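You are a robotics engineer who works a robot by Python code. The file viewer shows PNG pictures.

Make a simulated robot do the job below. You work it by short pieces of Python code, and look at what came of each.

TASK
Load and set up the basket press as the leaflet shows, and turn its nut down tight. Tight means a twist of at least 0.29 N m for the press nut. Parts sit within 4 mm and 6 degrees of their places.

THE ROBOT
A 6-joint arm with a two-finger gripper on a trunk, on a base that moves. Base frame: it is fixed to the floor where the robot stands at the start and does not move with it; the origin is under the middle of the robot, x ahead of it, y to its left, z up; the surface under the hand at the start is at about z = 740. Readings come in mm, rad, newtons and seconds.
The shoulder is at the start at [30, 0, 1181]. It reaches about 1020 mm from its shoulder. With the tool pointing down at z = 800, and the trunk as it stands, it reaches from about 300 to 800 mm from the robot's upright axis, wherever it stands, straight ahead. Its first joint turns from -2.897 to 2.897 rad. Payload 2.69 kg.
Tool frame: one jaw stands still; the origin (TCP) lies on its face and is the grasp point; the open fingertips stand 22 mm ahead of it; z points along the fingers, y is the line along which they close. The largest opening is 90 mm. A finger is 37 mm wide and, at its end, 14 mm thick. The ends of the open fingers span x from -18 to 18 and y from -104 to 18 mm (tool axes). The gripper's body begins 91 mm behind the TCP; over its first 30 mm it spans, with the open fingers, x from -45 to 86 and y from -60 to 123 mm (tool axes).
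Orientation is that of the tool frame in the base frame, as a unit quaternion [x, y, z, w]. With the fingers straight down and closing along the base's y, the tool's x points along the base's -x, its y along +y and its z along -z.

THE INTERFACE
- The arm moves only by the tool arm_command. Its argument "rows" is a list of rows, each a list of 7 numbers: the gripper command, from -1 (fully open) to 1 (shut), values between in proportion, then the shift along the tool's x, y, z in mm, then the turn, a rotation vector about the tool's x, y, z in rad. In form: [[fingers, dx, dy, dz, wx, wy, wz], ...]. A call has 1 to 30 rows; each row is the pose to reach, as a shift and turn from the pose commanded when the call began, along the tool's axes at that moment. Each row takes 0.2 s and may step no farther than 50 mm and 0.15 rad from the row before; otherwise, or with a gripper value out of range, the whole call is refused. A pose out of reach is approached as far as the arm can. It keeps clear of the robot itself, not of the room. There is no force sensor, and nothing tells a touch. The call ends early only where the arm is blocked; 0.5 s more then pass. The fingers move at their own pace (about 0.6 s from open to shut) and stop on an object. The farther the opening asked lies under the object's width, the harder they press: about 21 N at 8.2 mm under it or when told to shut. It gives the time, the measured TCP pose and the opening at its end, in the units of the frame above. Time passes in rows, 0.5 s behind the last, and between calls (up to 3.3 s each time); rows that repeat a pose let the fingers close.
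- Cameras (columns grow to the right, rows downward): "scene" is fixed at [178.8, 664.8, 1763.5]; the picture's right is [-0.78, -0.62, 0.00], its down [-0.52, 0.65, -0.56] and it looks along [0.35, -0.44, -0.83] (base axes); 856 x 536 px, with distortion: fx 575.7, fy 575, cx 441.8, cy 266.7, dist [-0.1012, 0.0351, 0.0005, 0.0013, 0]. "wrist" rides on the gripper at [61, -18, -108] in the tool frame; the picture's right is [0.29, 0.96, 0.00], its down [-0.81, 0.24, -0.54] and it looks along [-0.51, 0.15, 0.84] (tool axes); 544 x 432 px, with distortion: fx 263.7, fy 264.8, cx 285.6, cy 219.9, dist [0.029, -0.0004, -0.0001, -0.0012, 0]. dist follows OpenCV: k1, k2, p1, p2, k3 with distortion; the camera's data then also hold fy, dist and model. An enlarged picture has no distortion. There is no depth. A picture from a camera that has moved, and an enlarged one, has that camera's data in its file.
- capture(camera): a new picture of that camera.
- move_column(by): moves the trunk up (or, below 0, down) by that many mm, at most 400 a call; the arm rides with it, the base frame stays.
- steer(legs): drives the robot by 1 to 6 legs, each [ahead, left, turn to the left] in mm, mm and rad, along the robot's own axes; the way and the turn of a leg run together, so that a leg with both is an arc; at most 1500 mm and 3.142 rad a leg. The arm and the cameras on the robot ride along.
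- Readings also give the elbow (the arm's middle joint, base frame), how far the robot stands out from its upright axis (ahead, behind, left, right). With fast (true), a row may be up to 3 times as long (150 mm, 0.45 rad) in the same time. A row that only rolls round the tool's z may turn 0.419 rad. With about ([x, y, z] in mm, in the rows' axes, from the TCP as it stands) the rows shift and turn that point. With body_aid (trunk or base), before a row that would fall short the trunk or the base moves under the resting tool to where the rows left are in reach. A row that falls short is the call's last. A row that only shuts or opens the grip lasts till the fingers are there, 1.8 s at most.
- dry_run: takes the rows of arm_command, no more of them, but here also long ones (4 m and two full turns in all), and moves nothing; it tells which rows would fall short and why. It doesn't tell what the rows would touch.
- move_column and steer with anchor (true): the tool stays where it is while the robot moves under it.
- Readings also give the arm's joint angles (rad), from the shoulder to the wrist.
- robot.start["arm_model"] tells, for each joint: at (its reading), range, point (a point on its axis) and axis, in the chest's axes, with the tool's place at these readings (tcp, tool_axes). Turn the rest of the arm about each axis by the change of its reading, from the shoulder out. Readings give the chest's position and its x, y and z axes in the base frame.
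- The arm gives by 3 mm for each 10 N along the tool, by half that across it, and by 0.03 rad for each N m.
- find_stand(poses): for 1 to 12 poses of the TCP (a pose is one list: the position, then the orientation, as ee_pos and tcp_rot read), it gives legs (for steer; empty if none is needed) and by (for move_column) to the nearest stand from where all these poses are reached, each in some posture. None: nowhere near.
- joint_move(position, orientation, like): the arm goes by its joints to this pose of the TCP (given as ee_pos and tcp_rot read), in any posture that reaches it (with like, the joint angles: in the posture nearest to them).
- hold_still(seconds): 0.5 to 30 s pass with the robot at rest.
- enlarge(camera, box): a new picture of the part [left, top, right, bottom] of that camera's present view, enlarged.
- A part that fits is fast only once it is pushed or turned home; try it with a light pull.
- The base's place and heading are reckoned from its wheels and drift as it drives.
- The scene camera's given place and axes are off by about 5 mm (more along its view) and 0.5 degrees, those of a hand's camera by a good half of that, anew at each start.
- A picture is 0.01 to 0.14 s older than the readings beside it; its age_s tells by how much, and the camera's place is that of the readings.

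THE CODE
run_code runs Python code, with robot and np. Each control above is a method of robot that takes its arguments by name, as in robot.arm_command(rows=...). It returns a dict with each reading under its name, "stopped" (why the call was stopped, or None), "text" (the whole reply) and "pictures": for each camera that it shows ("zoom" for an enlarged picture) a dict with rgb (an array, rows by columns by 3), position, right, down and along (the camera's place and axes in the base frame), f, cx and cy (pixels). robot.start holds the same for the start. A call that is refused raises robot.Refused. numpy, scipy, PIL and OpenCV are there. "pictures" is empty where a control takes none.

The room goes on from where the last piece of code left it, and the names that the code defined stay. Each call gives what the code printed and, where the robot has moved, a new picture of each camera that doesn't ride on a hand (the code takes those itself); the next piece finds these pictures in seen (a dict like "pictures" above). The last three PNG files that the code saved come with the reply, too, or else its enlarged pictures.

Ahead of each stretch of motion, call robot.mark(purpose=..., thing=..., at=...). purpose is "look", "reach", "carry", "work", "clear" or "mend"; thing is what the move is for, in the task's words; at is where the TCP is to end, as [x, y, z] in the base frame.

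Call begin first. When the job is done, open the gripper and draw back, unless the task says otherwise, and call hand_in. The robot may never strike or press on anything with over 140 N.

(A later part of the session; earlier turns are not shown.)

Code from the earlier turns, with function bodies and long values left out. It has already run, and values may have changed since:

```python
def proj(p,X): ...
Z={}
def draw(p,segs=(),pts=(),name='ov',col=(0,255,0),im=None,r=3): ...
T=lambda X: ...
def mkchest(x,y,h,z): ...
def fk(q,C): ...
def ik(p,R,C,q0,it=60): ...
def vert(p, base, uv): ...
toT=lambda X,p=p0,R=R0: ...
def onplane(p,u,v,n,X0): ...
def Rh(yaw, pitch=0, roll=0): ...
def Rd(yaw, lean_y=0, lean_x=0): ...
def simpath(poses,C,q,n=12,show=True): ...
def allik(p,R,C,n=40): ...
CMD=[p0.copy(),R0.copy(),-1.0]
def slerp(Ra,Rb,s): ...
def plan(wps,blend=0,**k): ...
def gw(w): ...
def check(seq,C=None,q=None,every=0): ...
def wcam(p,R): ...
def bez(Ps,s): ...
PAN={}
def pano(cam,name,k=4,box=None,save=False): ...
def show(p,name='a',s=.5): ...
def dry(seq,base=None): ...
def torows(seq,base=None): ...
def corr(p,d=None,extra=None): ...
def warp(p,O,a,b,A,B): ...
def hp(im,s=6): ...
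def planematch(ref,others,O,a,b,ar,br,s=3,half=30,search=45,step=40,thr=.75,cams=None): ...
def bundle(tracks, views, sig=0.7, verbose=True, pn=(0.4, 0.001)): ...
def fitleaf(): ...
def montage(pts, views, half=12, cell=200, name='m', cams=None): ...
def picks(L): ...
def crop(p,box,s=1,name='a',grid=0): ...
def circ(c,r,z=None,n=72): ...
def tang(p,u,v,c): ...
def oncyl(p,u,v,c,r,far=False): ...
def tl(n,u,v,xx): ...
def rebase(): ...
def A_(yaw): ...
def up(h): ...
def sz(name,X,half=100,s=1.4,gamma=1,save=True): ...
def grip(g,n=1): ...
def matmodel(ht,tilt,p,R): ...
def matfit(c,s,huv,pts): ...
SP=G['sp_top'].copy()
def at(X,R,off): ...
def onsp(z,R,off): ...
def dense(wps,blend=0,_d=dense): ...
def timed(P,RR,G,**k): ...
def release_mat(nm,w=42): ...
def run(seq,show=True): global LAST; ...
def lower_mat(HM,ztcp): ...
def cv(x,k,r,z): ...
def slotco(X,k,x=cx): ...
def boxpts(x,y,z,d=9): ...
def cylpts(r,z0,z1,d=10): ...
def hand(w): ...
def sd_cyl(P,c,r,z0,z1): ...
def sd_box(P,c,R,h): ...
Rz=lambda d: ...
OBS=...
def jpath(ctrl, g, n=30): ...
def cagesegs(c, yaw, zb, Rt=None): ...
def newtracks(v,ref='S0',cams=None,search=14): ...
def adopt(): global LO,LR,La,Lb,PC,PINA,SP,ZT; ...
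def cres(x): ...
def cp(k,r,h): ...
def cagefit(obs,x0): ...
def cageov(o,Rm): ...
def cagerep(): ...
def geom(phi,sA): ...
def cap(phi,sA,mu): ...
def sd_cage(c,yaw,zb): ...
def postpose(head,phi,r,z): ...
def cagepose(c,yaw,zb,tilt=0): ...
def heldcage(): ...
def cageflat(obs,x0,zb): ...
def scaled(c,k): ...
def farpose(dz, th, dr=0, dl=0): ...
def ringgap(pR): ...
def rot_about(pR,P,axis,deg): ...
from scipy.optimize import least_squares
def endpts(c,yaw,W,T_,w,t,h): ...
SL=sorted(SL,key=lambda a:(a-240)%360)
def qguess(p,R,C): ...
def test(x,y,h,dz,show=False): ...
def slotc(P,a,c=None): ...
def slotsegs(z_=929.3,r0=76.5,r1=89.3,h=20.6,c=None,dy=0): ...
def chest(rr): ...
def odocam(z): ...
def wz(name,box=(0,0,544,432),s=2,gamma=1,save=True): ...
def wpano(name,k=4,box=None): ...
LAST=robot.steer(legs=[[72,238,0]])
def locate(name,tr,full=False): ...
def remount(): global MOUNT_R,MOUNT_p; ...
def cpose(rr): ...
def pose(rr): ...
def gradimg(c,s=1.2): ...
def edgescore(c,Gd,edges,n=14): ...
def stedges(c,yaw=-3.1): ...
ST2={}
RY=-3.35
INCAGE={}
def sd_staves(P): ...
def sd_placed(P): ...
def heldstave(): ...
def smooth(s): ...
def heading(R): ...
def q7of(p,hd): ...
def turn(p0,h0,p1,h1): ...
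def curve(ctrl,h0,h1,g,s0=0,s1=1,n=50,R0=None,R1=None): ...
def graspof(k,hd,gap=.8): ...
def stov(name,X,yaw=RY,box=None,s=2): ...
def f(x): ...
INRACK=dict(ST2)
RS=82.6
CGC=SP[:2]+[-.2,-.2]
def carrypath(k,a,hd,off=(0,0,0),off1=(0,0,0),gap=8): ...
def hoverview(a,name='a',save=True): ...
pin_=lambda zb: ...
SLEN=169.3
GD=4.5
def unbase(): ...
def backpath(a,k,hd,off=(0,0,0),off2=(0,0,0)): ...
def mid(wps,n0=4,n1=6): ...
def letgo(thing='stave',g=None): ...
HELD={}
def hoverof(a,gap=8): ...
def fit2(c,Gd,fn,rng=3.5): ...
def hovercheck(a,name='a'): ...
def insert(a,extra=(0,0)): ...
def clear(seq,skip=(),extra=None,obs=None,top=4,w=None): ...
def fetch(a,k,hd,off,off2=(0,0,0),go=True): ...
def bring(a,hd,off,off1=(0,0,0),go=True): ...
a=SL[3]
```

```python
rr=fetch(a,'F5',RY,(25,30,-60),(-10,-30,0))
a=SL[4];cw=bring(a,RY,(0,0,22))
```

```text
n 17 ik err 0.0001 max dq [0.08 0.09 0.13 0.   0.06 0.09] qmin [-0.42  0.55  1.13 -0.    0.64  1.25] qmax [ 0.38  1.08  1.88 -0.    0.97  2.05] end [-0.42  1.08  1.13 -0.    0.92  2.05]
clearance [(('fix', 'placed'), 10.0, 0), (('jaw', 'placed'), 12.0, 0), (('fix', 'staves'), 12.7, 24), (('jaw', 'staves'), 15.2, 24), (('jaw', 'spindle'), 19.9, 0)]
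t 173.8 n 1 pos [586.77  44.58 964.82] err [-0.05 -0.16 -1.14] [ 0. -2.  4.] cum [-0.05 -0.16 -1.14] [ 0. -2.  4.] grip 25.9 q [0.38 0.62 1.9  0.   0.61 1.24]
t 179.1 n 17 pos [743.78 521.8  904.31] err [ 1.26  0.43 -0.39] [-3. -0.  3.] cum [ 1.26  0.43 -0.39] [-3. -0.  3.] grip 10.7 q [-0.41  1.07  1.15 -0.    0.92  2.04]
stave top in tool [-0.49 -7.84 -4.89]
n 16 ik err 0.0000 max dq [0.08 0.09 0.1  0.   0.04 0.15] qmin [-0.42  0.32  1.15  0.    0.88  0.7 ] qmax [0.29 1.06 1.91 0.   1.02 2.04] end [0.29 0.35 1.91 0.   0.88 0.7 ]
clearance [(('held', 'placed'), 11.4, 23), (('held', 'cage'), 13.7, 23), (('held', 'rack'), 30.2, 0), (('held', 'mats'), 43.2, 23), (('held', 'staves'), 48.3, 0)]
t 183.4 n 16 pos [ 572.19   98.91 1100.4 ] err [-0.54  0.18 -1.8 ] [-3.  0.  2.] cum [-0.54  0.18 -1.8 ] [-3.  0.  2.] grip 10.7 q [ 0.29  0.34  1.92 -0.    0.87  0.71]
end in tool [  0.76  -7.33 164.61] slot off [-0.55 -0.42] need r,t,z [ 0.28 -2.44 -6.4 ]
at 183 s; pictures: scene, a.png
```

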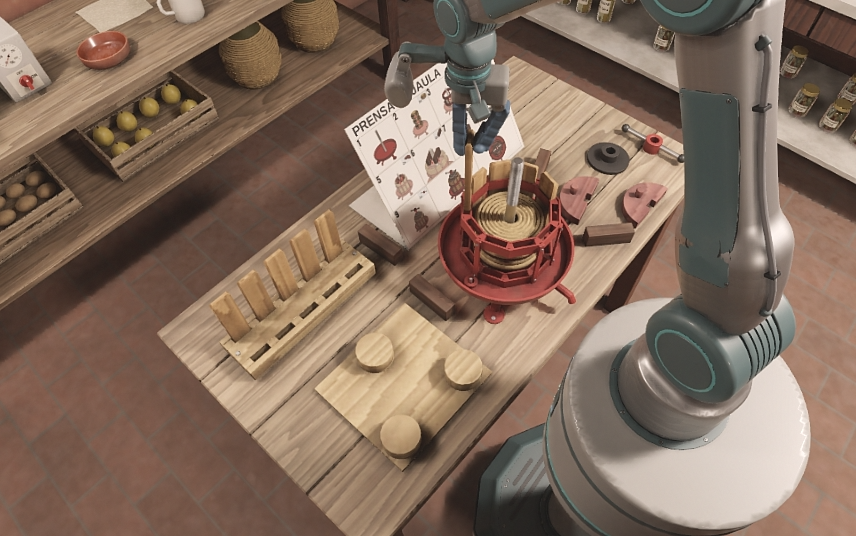

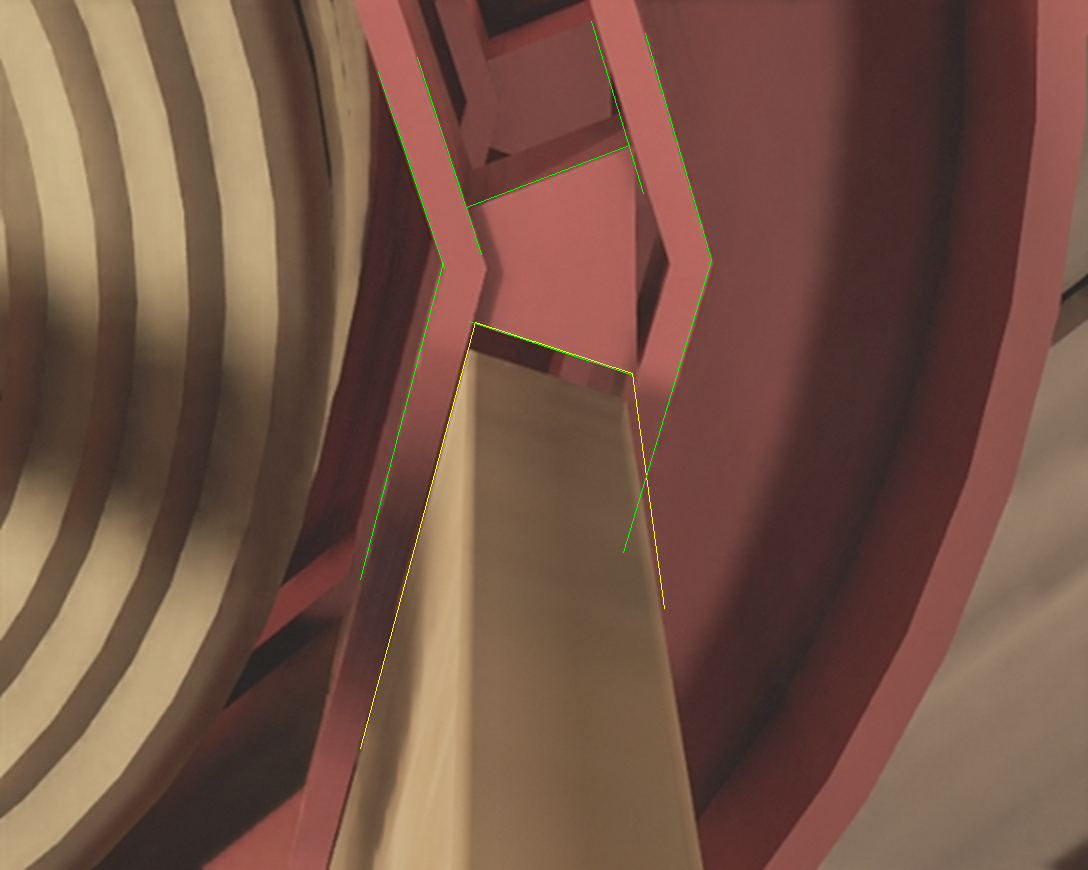

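```python
def endpick(cw,uv):
    p,R=pose(LAST);X=R.T@(onplane(cw,*uv,R[:,2],p+R[:,2]*(HELD['end'][2]-5))-p);HELD['end'][:2]=[X[0]-20,X[1]+6]
    d=HELD['slot']-(p+R@HELD['end']);print(HELD['end'],'need',np.round([d@A_(a),d@A_(a+90),d[2]],2))
endpick(cw,(469,348))
rr=insert(a)
```

```text
[ -1.    -7.28 164.61] need [ 0.22 -0.68 -6.41]
t 186.1 n 12 pos [571.43  98.23 966.35] err [-1.31  0.47  0.94] [ 1.  2. -0.] cum [-1.31  0.47  0.94] [ 1.  2. -0.] grip 10.7 q [0.29 0.58 2.   0.   0.57 0.71]
at 186 s; pictures: scene, b.png
```

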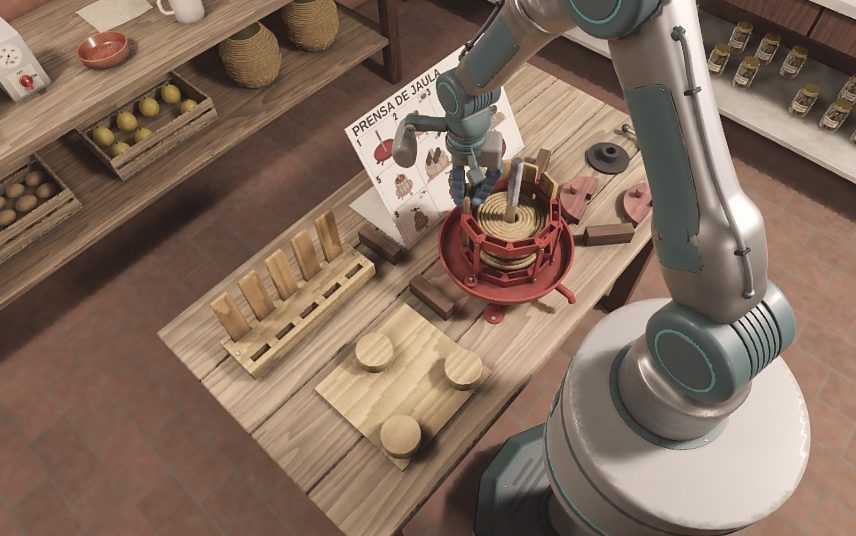

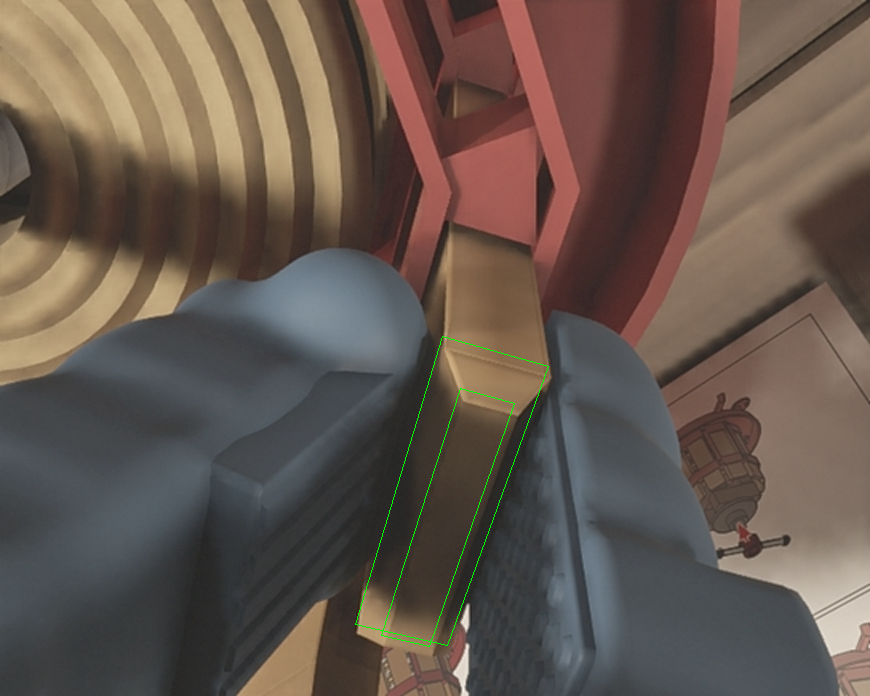

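```python
rr=fetch(a,'B1',RY,(25,25,-70),(-10,-5,-10))
a=SL[5];cw=bring(a,RY,(-10,25,24),(-10,5,0))
```

```text
n 12 ik err 0.0001 max dq [0.07 0.11 0.15 0.   0.07 0.19] qmin [-0.05  0.51  1.21 -0.    0.59  0.71] qmax [ 0.29  1.04  1.99 -0.    0.94  1.68] end [-0.05  1.04  1.22 -0.    0.88  1.68]
clearance [(('fix', 'placed'), 9.5, 0), (('jaw', 'placed'), 11.7, 0), (('fix', 'staves'), 12.6, 24), (('jaw', 'staves'), 15.2, 24), (('jaw', 'spindle'), 19.6, 0)]
t 186.8 n 1 pos [574.92  97.45 965.61] err [ 2.18 -0.32  0.2 ] [1. 3. 0.] cum [ 2.18 -0.32  0.2 ] [1. 3. 0.] grip 25.8 q [0.29 0.58 2.   0.   0.57 0.71]
t 190.6 n 12 pos [789.56 270.63 905.44] err [1.42 0.39 0.74] [ 4. -2.  1.] cum [1.42 0.39 0.74] [ 4. -2.  1.] grip 10.6 q [-0.04  1.03  1.23  0.01  0.88  1.67]
stave top in tool [-0.45 -7.99 -3.77]
n 15 ik err 0.0000 max dq [0.06 0.1  0.1  0.01 0.05 0.18] qmin [-0.05  0.23  1.22 -0.    0.82  0.13] qmax [0.25 1.02 2.08 0.   0.99 1.67] end [0.25 0.24 2.08 0.   0.82 0.13]
clearance [(('held', 'placed'), 11.4, 23), (('held', 'cage'), 13.8, 23), (('held', 'staves'), 22.4, 0), (('held', 'rack'), 30.3, 0), (('held', 'mats'), 43.4, 23)]
t 194.7 n 15 pos [ 528.19  132.7  1102.05] err [-1.14 -0.55 -0.15] [-0.  1. -1.] cum [-1.14 -0.55 -0.15] [-0.  1. -1.] grip 10.6 q [0.24 0.24 2.08 0.   0.83 0.13]
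end in tool [ -1.11  -7.97 165.17] slot off [-1.35  0.27] need r,t,z [ 0.56 -0.77 -7.49]
at 195 s; pictures: scene, a.png
```

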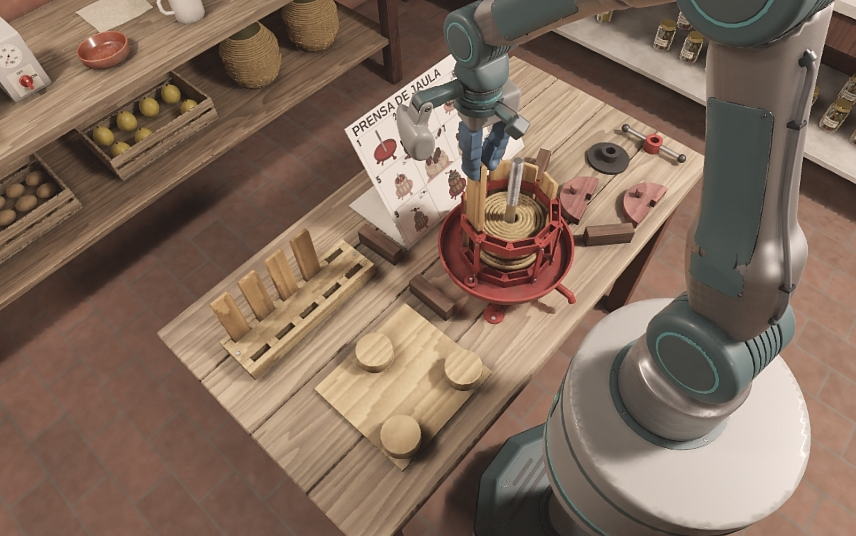

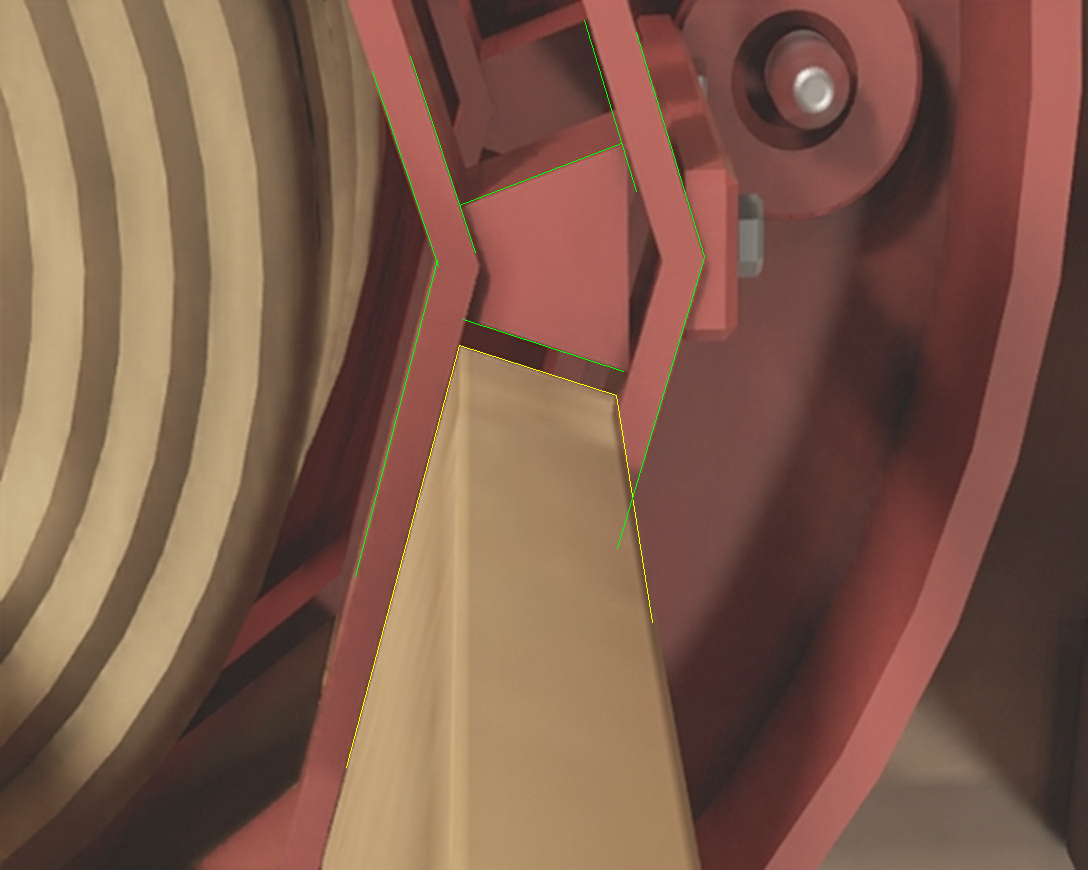

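```python
rr=insert(a);COFF=np.array([.5,-.5,0])
RB=RY+180
fetch(a,'B2',RB,(10,50,-70),(-10,-5,-10),go=False)
```

```text
t 197.3 n 12 pos [528.98 133.01 968.25] err [-0.58  0.66  2.28] [ 4.  4. -2.] cum [-0.58  0.66  2.28] [ 4.  4. -2.] grip 10.6 q [0.25 0.5  2.15 0.   0.49 0.12]
n 20 ik err 0.0000 max dq [0.07 0.09 0.13 0.   0.07 0.12] qmin [-0.14  0.42  1.23 -0.    0.51 -1.38] qmax [ 0.24  1.04  2.15 -0.    0.92  0.15] end [-0.14  1.04  1.23 -0.    0.87 -1.37]
clearance [(('fix', 'placed'), 9.7, 0), (('jaw', 'placed'), 12.5, 0), (('fix', 'staves'), 12.8, 24), (('jaw', 'staves'), 14.7, 24), (('jaw', 'spindle'), 19.3, 0)]
at 197 s; pictures: scene, b.png
```

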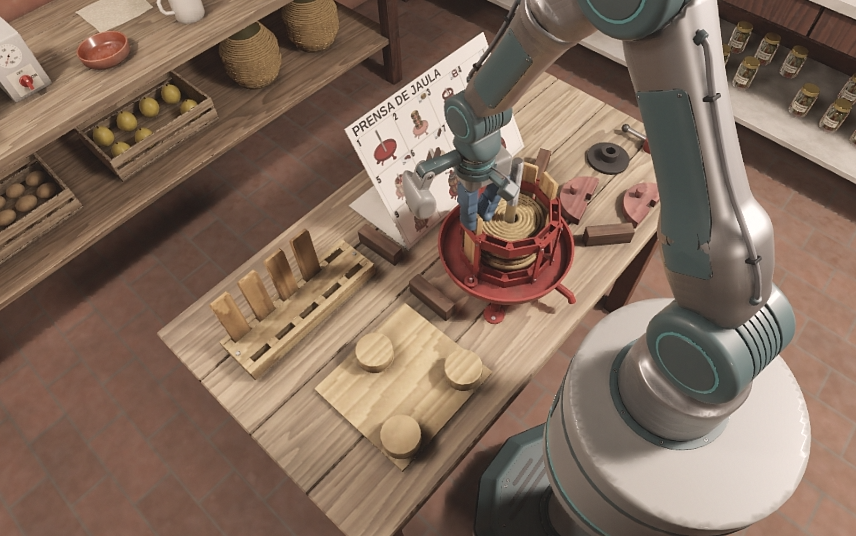

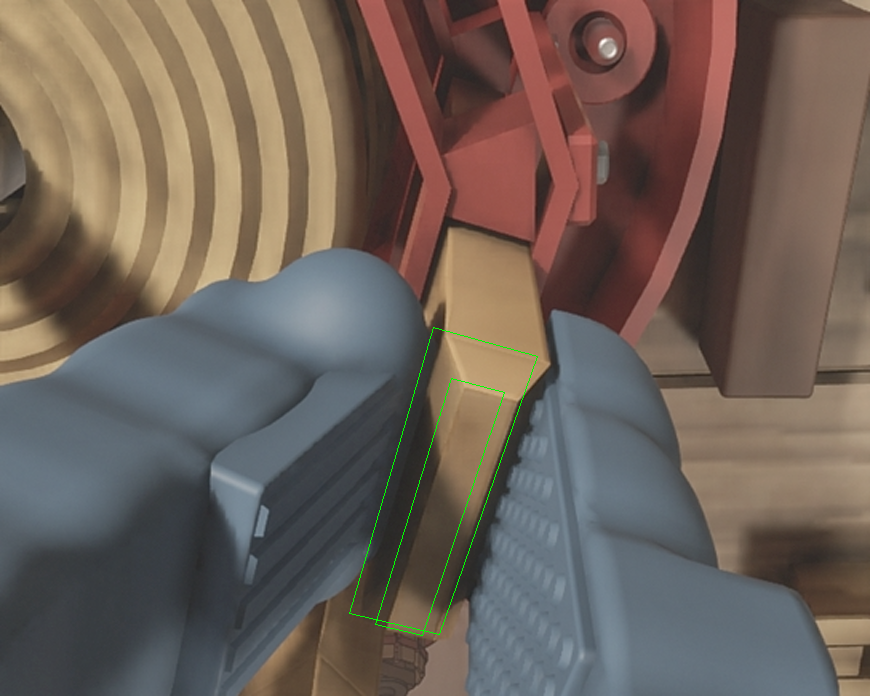

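```python
cw=corr(PAN['b']);p,R=pose(LAST)
def topfit(cw,uv):
    f=lambda x:np.concatenate([proj(cw,endpts(x[:3],x[3],40,11.9,34,5.9,5)[i])[0]-u for i,u in uv.items()])
    o=least_squares(f,np.r_[CGC+A_(a)[:2]*RS,970,a]);print(slotc(o.x[:3],a,CGC),o.x[3],'tool',R.T@(o.x[:3]-p),np.abs(o.fun).max())
topfit(cw,{4:(549,364),7:(447,333),3:(463,387),0:(518,401),1:(436,636)})
cs=sz('a',np.r_[SP[:2],900]+[25,50,0],90,1.4,gamma=.8)
draw(cs,[endpts(np.r_[CGC,801.5+SLEN]+A_(b)*RS,b,40,11.9,34,5.9,5)[i] for b in INCAGE for i in([0,1,2,3,0],)],name='a')
```

```text
[ 84.7  -2.1 968.7] 68.99469593665765 tool [-2.81 -4.81 -0.43] 2.695217050811266
at 197 s; pictures: a.png
```

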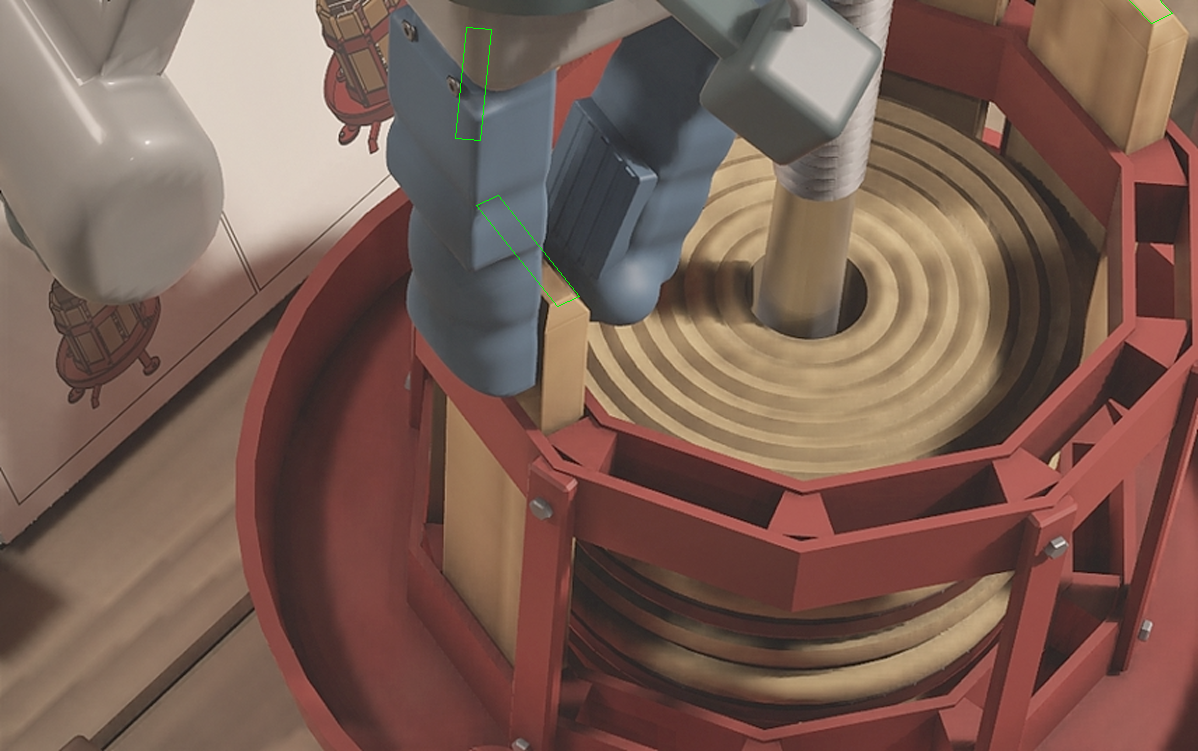

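```python
rr=fetch(a,'B2',RB,(10,50,-70),(-10,-5,-10))
a=SL[6];cw=bring(a,RB,(-35,50,24),(-10,5,0))
```

```text
n 20 ik err 0.0000 max dq [0.07 0.09 0.13 0.   0.07 0.12] qmin [-0.14  0.42  1.23 -0.    0.51 -1.38] qmax [ 0.24  1.04  2.15 -0.    0.92  0.15] end [-0.14  1.04  1.23 -0.    0.87 -1.37]
clearance [(('fix', 'placed'), 9.7, 0), (('jaw', 'placed'), 12.5, 0), (('fix', 'staves'), 12.8, 24), (('jaw', 'staves'), 14.7, 24), (('jaw', 'spindle'), 19.3, 0)]
t 198.1 n 1 pos [531.73 132.44 967.95] err [2.17 0.09 1.99] [-3. -1. -2.] cum [2.17 0.09 1.99] [-3. -1. -2.] grip 26.1 q [ 0.24  0.5   2.16 -0.01  0.48  0.14]
t 203.7 n 20 pos [778.78 332.53 907.89] err [ 0.59 -0.59  3.19] [3. 2. 2.] cum [ 0.59 -0.59  3.19] [3. 2. 2.] grip 10.7 q [-0.14  1.02  1.25  0.    0.87 -1.38]
stave top in tool [-0.55 -5.98 -1.32]
n 16 ik err 0.0000 max dq [0.08 0.11 0.11 0.   0.04 0.12] qmin [-0.14  0.09  1.24  0.    0.78 -1.37] qmax [ 0.27  1.01  2.23  0.    0.96 -0.46] end [ 0.27  0.13  2.23  0.    0.78 -0.53]
clearance [(('held', 'placed'), 12.4, 23), (('held', 'cage'), 13.8, 23), (('held', 'staves'), 22.3, 0), (('held', 'rack'), 30.3, 0), (('jaw', 'staves'), 43.3, 0)]
t 208.1 n 16 pos [ 475.29  135.93 1102.35] err [1.64 0.68 0.15] [-1.  0.  2.] cum [1.64 0.68 0.15] [-1.  0.  2.] grip 10.7 q [ 0.27  0.13  2.23 -0.    0.78 -0.53]
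end in tool [  2.31  -7.53 166.39] slot off [-0.44 -0.47] need r,t,z [-0.19 -2.3  -6.56]
at 208 s; pictures: scene, a.png
```

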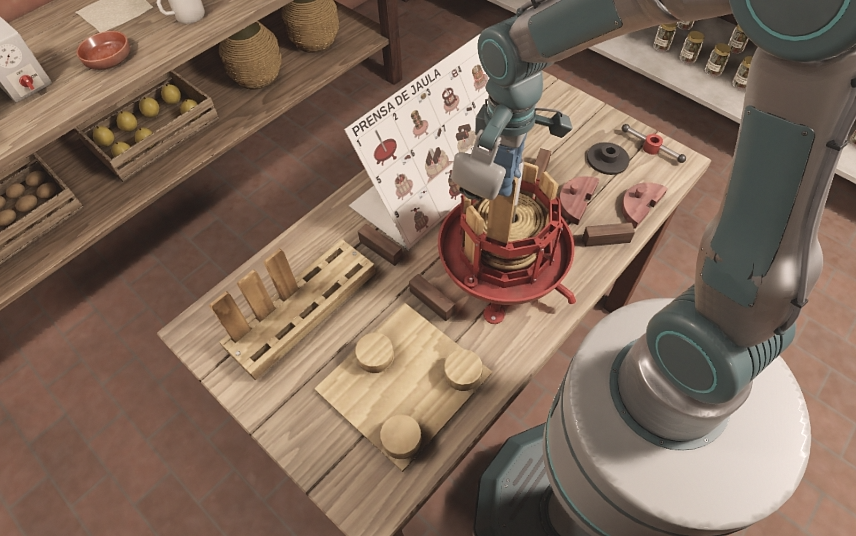

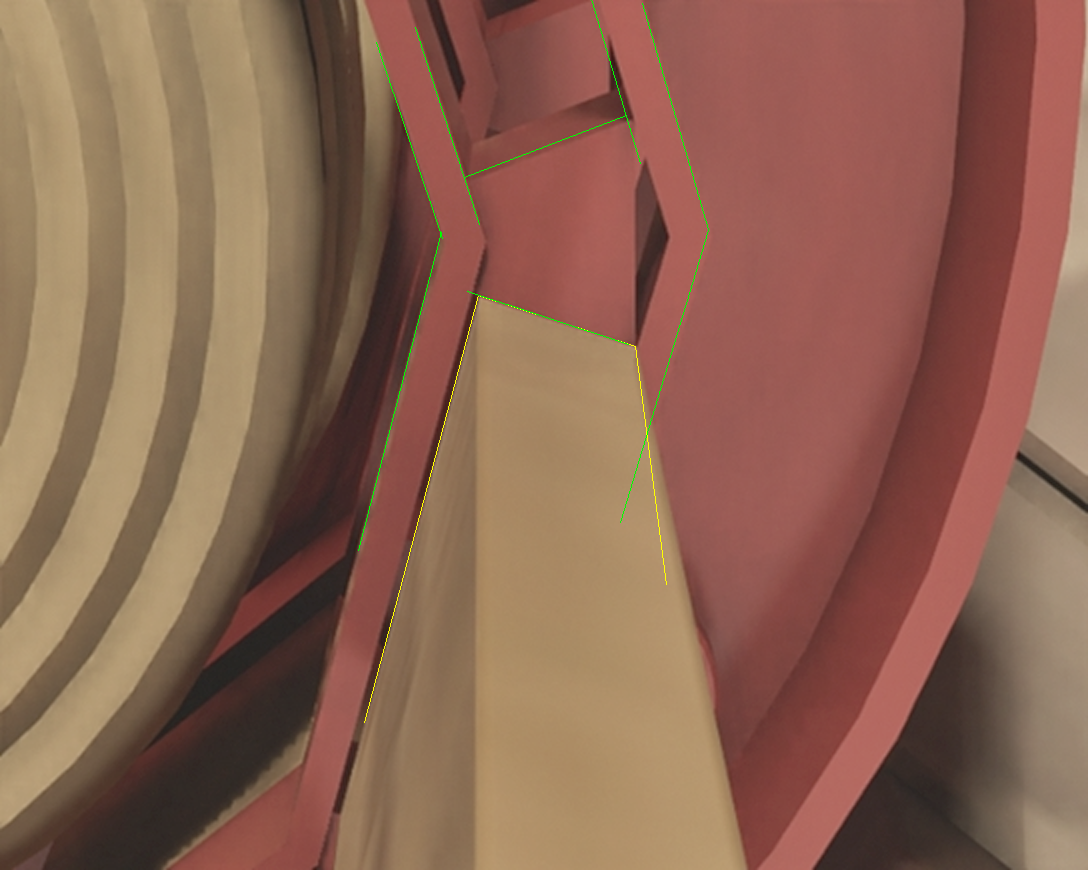

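```python
Z['hv']=cw
cwb=wz('b',(200,90,350,260),1.6,gamma=.8);p,R=pose(LAST)
cs=sz('c',p-up(110),80,1.4,gamma=.8)
```

```text
at 208 s; pictures: b.png, c.png
```

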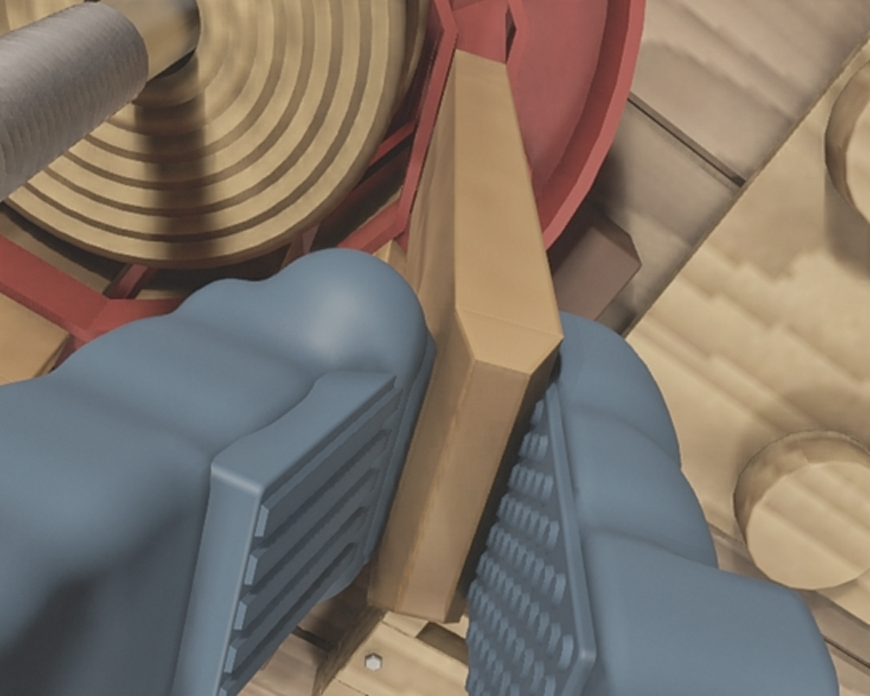

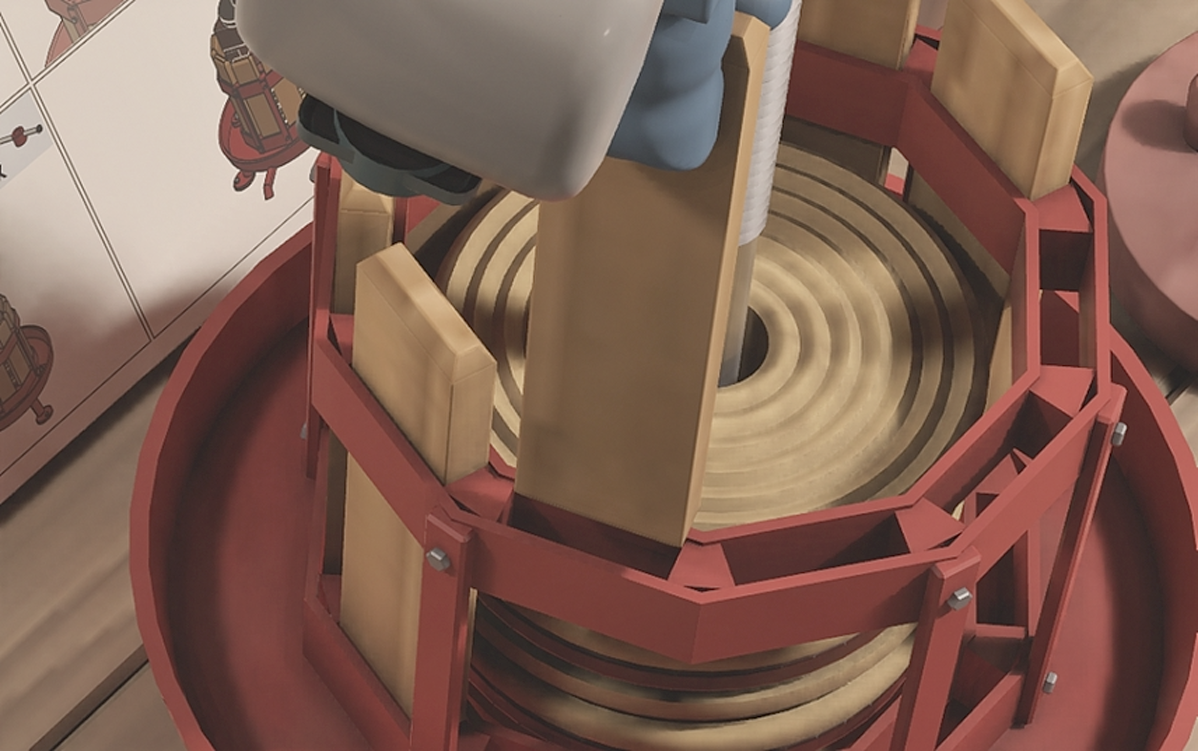

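```python
topfit(cwb,{4:(562,337),7:(457,308),3:(475,361),0:(531,375),1:(446,622),2:(394,611)})
HELD['top'][0]=1.5;HELD['slot']=HELD['slot']-A_(a+90)*.3
rr=insert(a)
```

```text
[  84.4    0.6 1105.3] 105.23092690565781 tool [ 1.49 -4.89 -2.95] 2.444542141332363
t 210.9 n 12 pos [478.67 136.24 968.1 ] err [1.92 0.86 0.91] [ 2. -1.  1.] cum [1.92 0.86 0.91] [ 2. -1.  1.] grip 10.7 q [ 0.27  0.42  2.32  0.    0.4  -0.53]
at 211 s; pictures: scene, b.png
```

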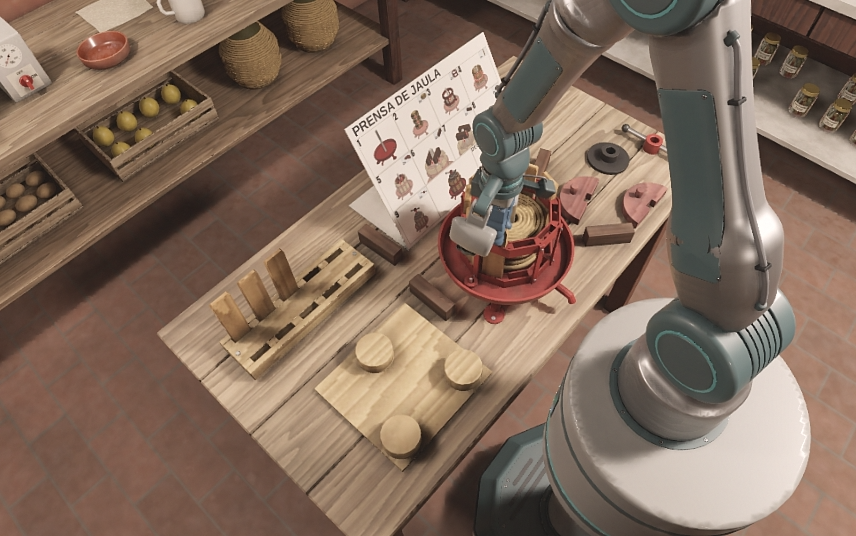

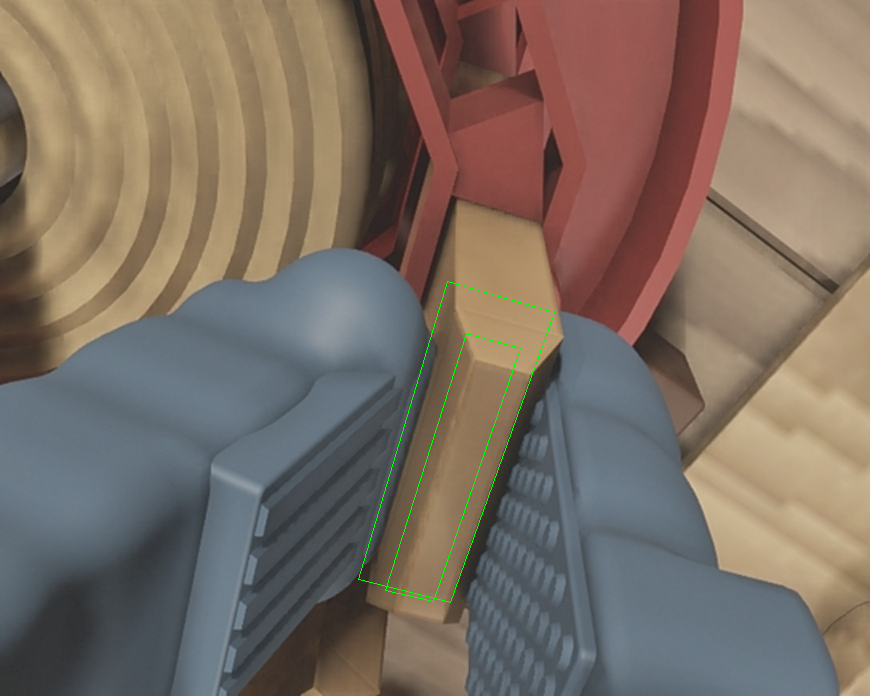

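```python
for k in INRACK:ST2[k]=ST2[k]+[0,-1.6,-.8]
ENDT=np.array([.4,-7.3,SLEN-GD])
rr=fetch(a,'B3',RB,(10,60,-70),(-10,-5,-10))
a=SL[7];cw=bring(a,RB,(-70,55,24),(-20,5,0))
```

```text
n 17 ik err 0.0001 max dq [0.09 0.11 0.17 0.   0.07 0.11] qmin [-0.23  0.33  1.15 -0.    0.43 -1.29] qmax [ 0.26  1.08  2.31 -0.    0.95 -0.46] end [-0.23  1.08  1.15 -0.    0.91 -1.28]
clearance [(('fix', 'placed'), 10.7, 0), (('fix', 'staves'), 12.0, 24), (('jaw', 'placed'), 13.8, 0), (('jaw', 'staves'), 14.1, 24), (('jaw', 'spindle'), 18.5, 0)]
t 211.4 n 1 pos [478.19 135.84 967.89] err [1.45 0.46 0.7 ] [ 3. -0.  1.] cum [1.45 0.46 0.7 ] [ 3. -0.  1.] grip 26.1 q [ 0.27  0.42  2.32  0.01  0.4  -0.53]
t 216.4 n 17 pos [781.58 394.64 903.23] err [-0.39  1.38 -0.67] [ 2.  1. -3.] cum [-0.39  1.38 -0.67] [ 2.  1. -3.] grip 10.8 q [-0.22  1.06  1.18  0.    0.9  -1.29]
stave top in tool [ 1.31 -7.07 -5.17]
n 16 ik err 0.0001 max dq [0.12 0.12 0.14 0.   0.04 0.08] qmin [-0.23 -0.01  1.17  0.    0.76 -1.29] qmax [ 0.39  1.05  2.33  0.    0.98 -1.05] end [ 0.39  0.05  2.32  0.    0.76 -1.28]
clearance [(('held', 'placed'), 9.9, 21), (('held', 'cage'), 13.8, 23), (('held', 'staves'), 24.7, 0), (('held', 'rack'), 29.5, 0), (('jaw', 'staves'), 43.8, 0)]
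t 220.1 n 16 pos [ 427.81  104.57 1103.14] err [-0.46 -1.43  0.94] [ 4. -5.  4.] cum [-0.46 -1.43  0.94] [ 4. -5.  4.] grip 10.8 q [ 0.4   0.05  2.32  0.01  0.76 -1.29]
end in tool [  1.56  -6.83 164.46] slot off [-0.66 -0.84] need r,t,z [-0.27 -2.37 -9.28]
at 220 s; pictures: scene, a.png
```

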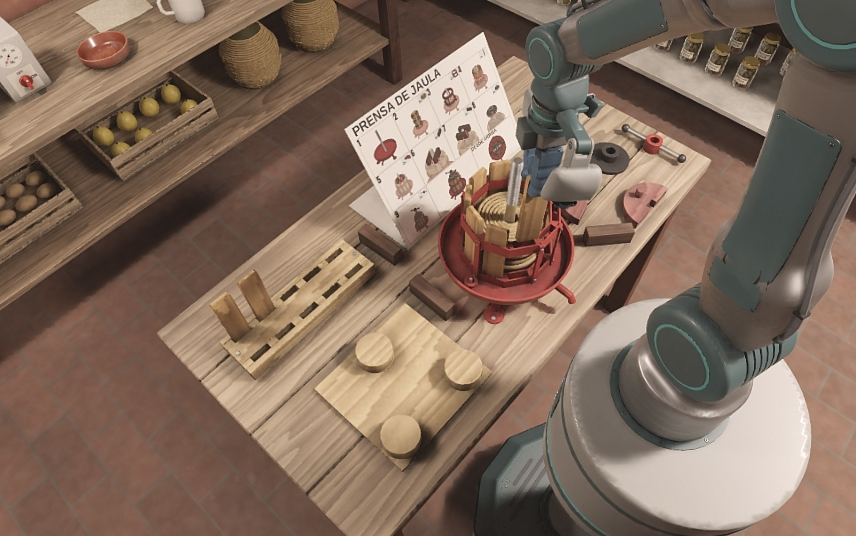

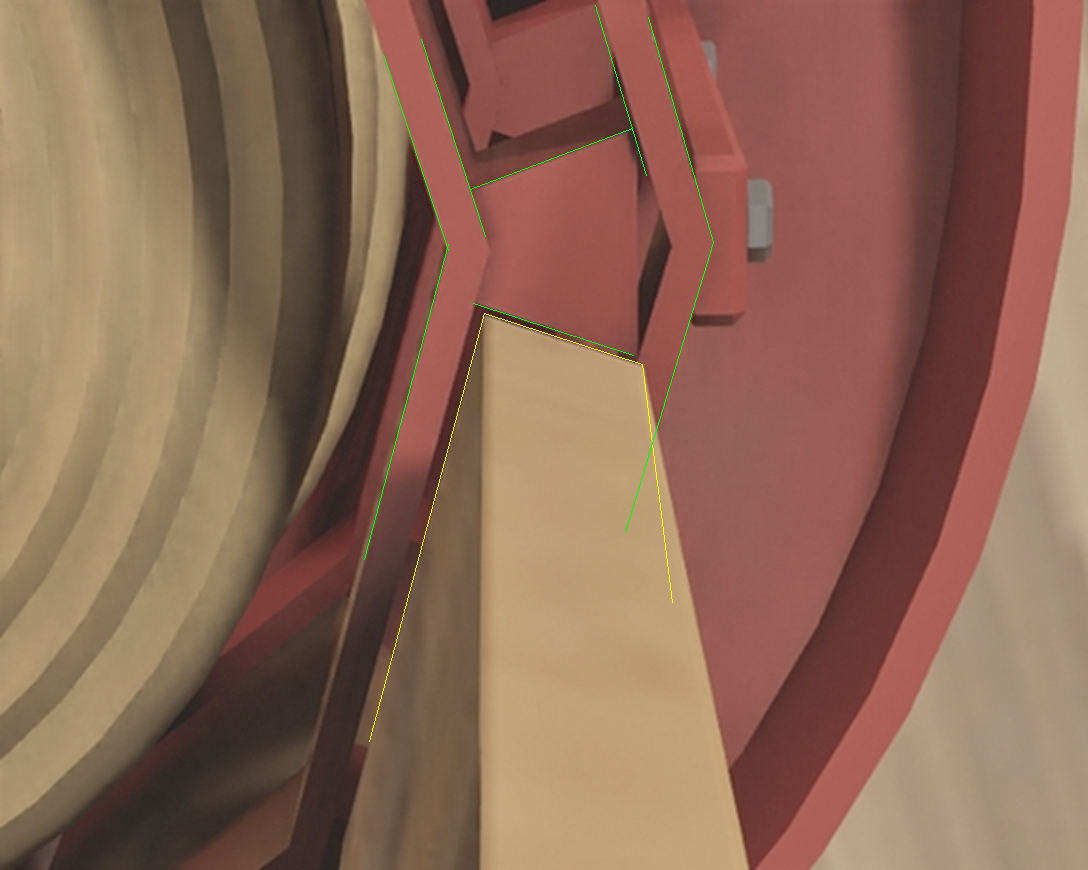

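```python
HELD['top'][0]=1.5
rr=insert(a);ENDT=np.array([1.3,-7.1,SLEN-GD]);COFF=np.array([1.2,-.3,0])
fetch(a,'B4',RB,(-10,90,-50),(-30,-5,0),go=False)
```

```text
t 223.0 n 12 pos [429.17 105.53 965.6 ] err [-1.18 -1.56  0.34] [ 3. -4.  3.] cum [-1.18 -1.56  0.34] [ 3. -4.  3.] grip 10.8 q [ 0.39  0.38  2.42  0.01  0.34 -1.29]
n 17 ik err 0.0001 max dq [0.12 0.12 0.2  0.01 0.08 0.1 ] qmin [-0.31  0.23  1.03 -0.    0.38 -1.26] qmax [ 0.37  1.13  2.42 -0.    1.01 -1.04] end [-0.31  1.13  1.03 -0.    0.98 -1.2 ]
clearance [(('fix', 'placed'), 8.9, 0), (('fix', 'staves'), 12.2, 24), (('jaw', 'placed'), 12.5, 0), (('jaw', 'staves'), 14.0, 24), (('jaw', 'spindle'), 18.3, 0)]
at 223 s; pictures: scene, b.png
```

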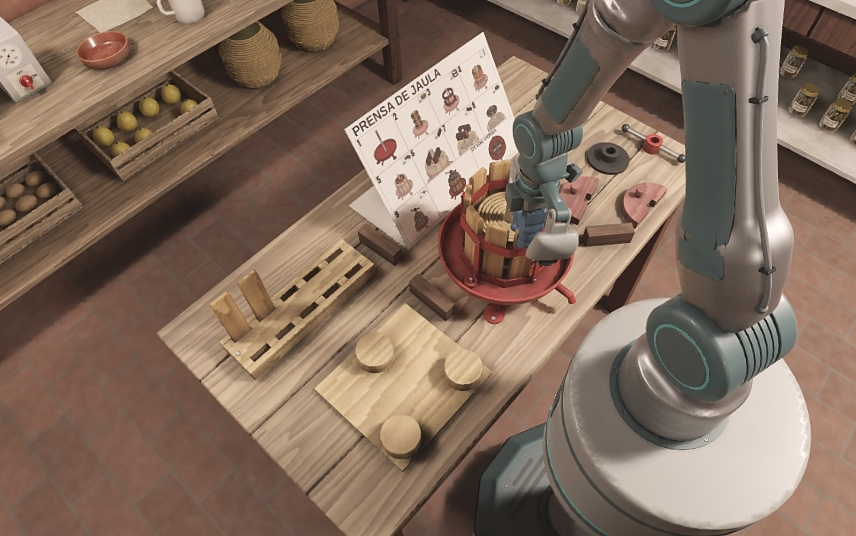

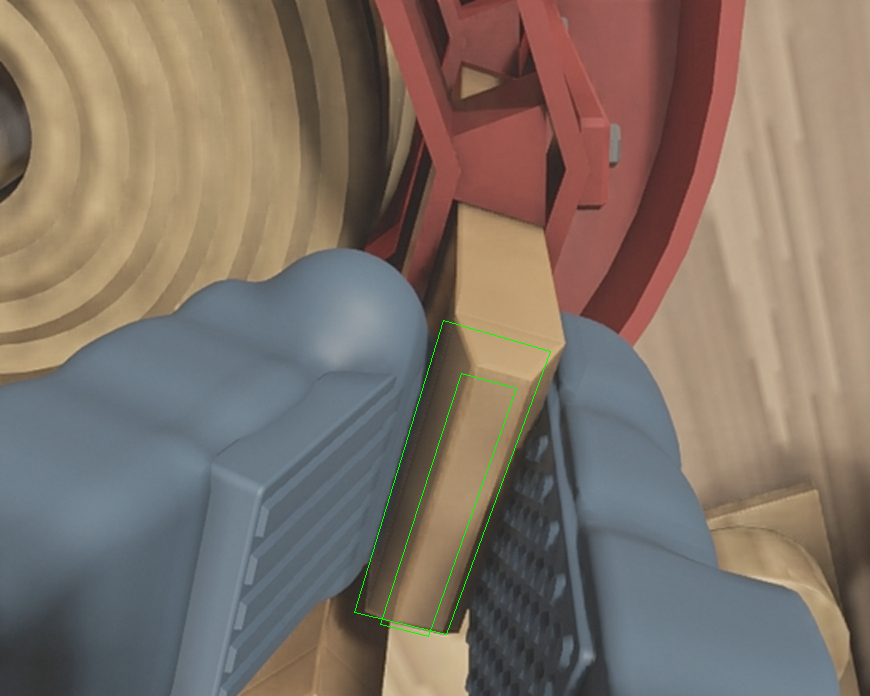

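```python
rr=fetch(a,'B4',RB,(-10,90,-50),(-30,-5,0))
a=SL[8]
def plen(wps):return np.linalg.norm(np.diff([CMD[0]]+[w[0] for w in wps],axis=0),axis=1).sum()
for off in[(-70,55,24),(-110,30,24),(-130,20,24),(-60,0,80),(-80,0,70),(-40,-20,110)]:
    wps=carrypath(None,a,RB,off,(-20,5,0));print(off,plen(wps).round(),end=' ');clear(wps[2:-1],extra=heldstave(),top=2)
```

```text
n 17 ik err 0.0001 max dq [0.12 0.12 0.2  0.01 0.08 0.1 ] qmin [-0.31  0.23  1.03 -0.    0.38 -1.26] qmax [ 0.37  1.13  2.42 -0.    1.01 -1.04] end [-0.31  1.13  1.03 -0.    0.98 -1.2 ]
clearance [(('fix', 'placed'), 8.9, 0), (('fix', 'staves'), 12.2, 24), (('jaw', 'placed'), 12.5, 0), (('jaw', 'staves'), 14.0, 24), (('jaw', 'spindle'), 18.3, 0)]
t 224.6 n 1 pos [430.54 107.87 965.15] err [ 0.19  0.77 -0.12] [ 4. -4.  4.] cum [ 0.19  0.77 -0.12] [ 4. -4.  4.] grip 25.9 q [ 0.38  0.38  2.42  0.01  0.34 -1.28]
t 229.7 n 17 pos [784.65 455.11 905.72] err [-0.66 -0.09  1.82] [ 2. -1.  0.] cum [-0.66 -0.09  1.82] [ 2. -1.  0.] grip 10.7 q [-0.31  1.11  1.07  0.    0.96 -1.21]
stave top in tool [-0.13 -7.26 -2.67]
(-70, 55, 24) 677.0 clearance [(('held', 'placed'), -5.5, 36), (('held', 'cage'), 10.8, 47)]
(-110, 30, 24) 685.0 clearance [(('held', 'placed'), -2.7, 35), (('held', 'cage'), 10.8, 47)]
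(-130, 20, 24) 690.0 clearance [(('held', 'placed'), 2.6, 34), (('held', 'cage'), 10.8, 47)]
(-60, 0, 80) 696.0 clearance [(('held', 'placed'), -1.0, 41), (('held', 'cage'), 12.4, 47)]
(-80, 0, 70) 694.0 clearance [(('held', 'placed'), -0.7, 40), (('held', 'cage'), 12.2, 47)]
(-40, -20, 110) 709.0 clearance [(('held', 'placed'), 3.0, 42), (('held', 'cage'), 13.3, 47)]
at 230 s; pictures: scene
```

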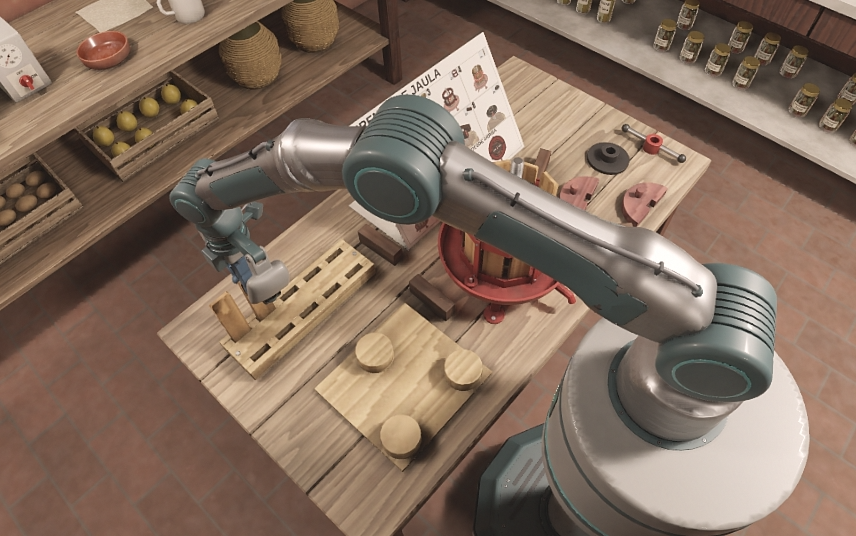

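```python
def carrypath(k,a,hd,off=(0,0,0),off1=(0,0,0),gap=8):
    p0=CMD[0];h=hoverof(a,gap);p1=p0+up(44)
    c1=p1+up(150)+np.array(off1);c2=h*.7+p0*.3;c2[2]=h[2]+70;c2=c2+np.array(off)
    return [(p1,CMD[1],1)]+curve([p1,c1,c2,h+up(78),h+up(34)],hd,a,1,.08,.9)+[(h+up(17),Rd(a),1),(h,Rd(a),1)]
def between(seq,n=3):
    out=[];prev=tuple(CMD)
    for s in seq:
        out+=[(prev[0]+(s[0]-prev[0])*f,slerp(prev[1],s[1],f),s[2]) for f in np.arange(1,n+1)/n];prev=s
    return out
def bring(a,hd,off,off1=(0,0,0),go=True):
    wps=carrypath(None,a,hd,off,off1);seq=plan(wps,vstart=16,dstart=25,vend=16,dslow=35);check(seq);m=clear(between(seq)[12:],extra=heldstave(),top=5);print(np.array([s[0] for s in seq[-7:]]).round())
    if not go:return
    assert m>7.5
    robot.mark(purpose='carry',thing='stave',at=list(hoverof(a)-up(136)));run(seq);return hovercheck(a)
cw=bring(a,RB,(-40,0,10),(-20,5,0))
```

```text
n 20 ik err 0.0001 max dq [0.12 0.11 0.13 0.   0.05 0.12] qmin [-0.31 -0.01  1.06  0.    0.76 -2.06] qmax [ 0.55  1.1   2.31  0.    1.04 -1.21] end [ 0.55  0.07  2.31  0.    0.76 -2.06]
clearance [(('held', 'placed'), 7.5, 40), (('held', 'cage'), 7.8, 47), (('held', 'mats'), 37.0, 47), (('held', 'staves'), 42.7, 0), (('held', 'spindle'), 42.7, 33)]
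[[ 483.  151. 1159.]
 [ 455.  117. 1162.]
 [ 427.   82. 1159.]
 [ 411.   58. 1146.]
 [ 409.   55. 1129.]
 [ 409.   55. 1113.]
 [ 409.   55. 1102.]]
Traceback (most recent call last):
  File "code136", line 16, in <module>
    cw=bring(a,RB,(-40,0,10),(-20,5,0))
  File "code136", line 14, in bring
    assert m>7.5
           ^^^^^
AssertionError
at 230 s; pictures: none, as the robot has not moved
```

```python
def carrypath(k,a,hd,off=(0,0,0),off1=(0,0,0),gap=8):
    p0=CMD[0];h=hoverof(a,gap);p1=p0+up(44)
    c1=p1+up(150)+np.array(off1);c2=h*.7+p0*.3;c2[2]=h[2]+70;c2=c2+np.array(off)
    return [(p1,CMD[1],1)]+curve([p1,c1,c2,h+up(84),h+up(44)],hd,a,1,.08,.9)+[(h+up(22),Rd(a),1),(h,Rd(a),1)]
cw=bring(a,RB,(-40,0,10),(-20,5,0))
```

```text
n 20 ik err 0.0001 max dq [0.12 0.12 0.13 0.   0.05 0.12] qmin [-0.31 -0.02  1.06  0.    0.76 -2.06] qmax [ 0.55  1.1   2.31  0.    1.04 -1.21] end [ 0.55  0.07  2.31  0.    0.76 -2.06]
clearance [(('held', 'cage'), 7.8, 47), (('held', 'placed'), 8.5, 40), (('held', 'mats'), 37.0, 47), (('held', 'spindle'), 42.8, 33), (('held', 'staves'), 43.8, 0)]
[[ 480.  147. 1164.]
 [ 451.  112. 1167.]
 [ 424.   76. 1165.]
 [ 409.   55. 1147.]
 [ 409.   55. 1129.]
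 [ 409.   55. 1113.]
 [ 409.   55. 1102.]]
t 234.7 n 20 pos [ 409.86   56.12 1101.36] err [ 1.01  0.72 -0.84] [ 1.  1. -2.] cum [ 1.01  0.72 -0.84] [ 1.  1. -2.] grip 10.7 q [ 0.54  0.07  2.31  0.    0.76 -2.05]
end in tool [  0.58  -7.28 165.71] slot off [0.24 0.21] need r,t,z [ 1.15  1.81 -6.24]
at 235 s; pictures: scene, a.png
```

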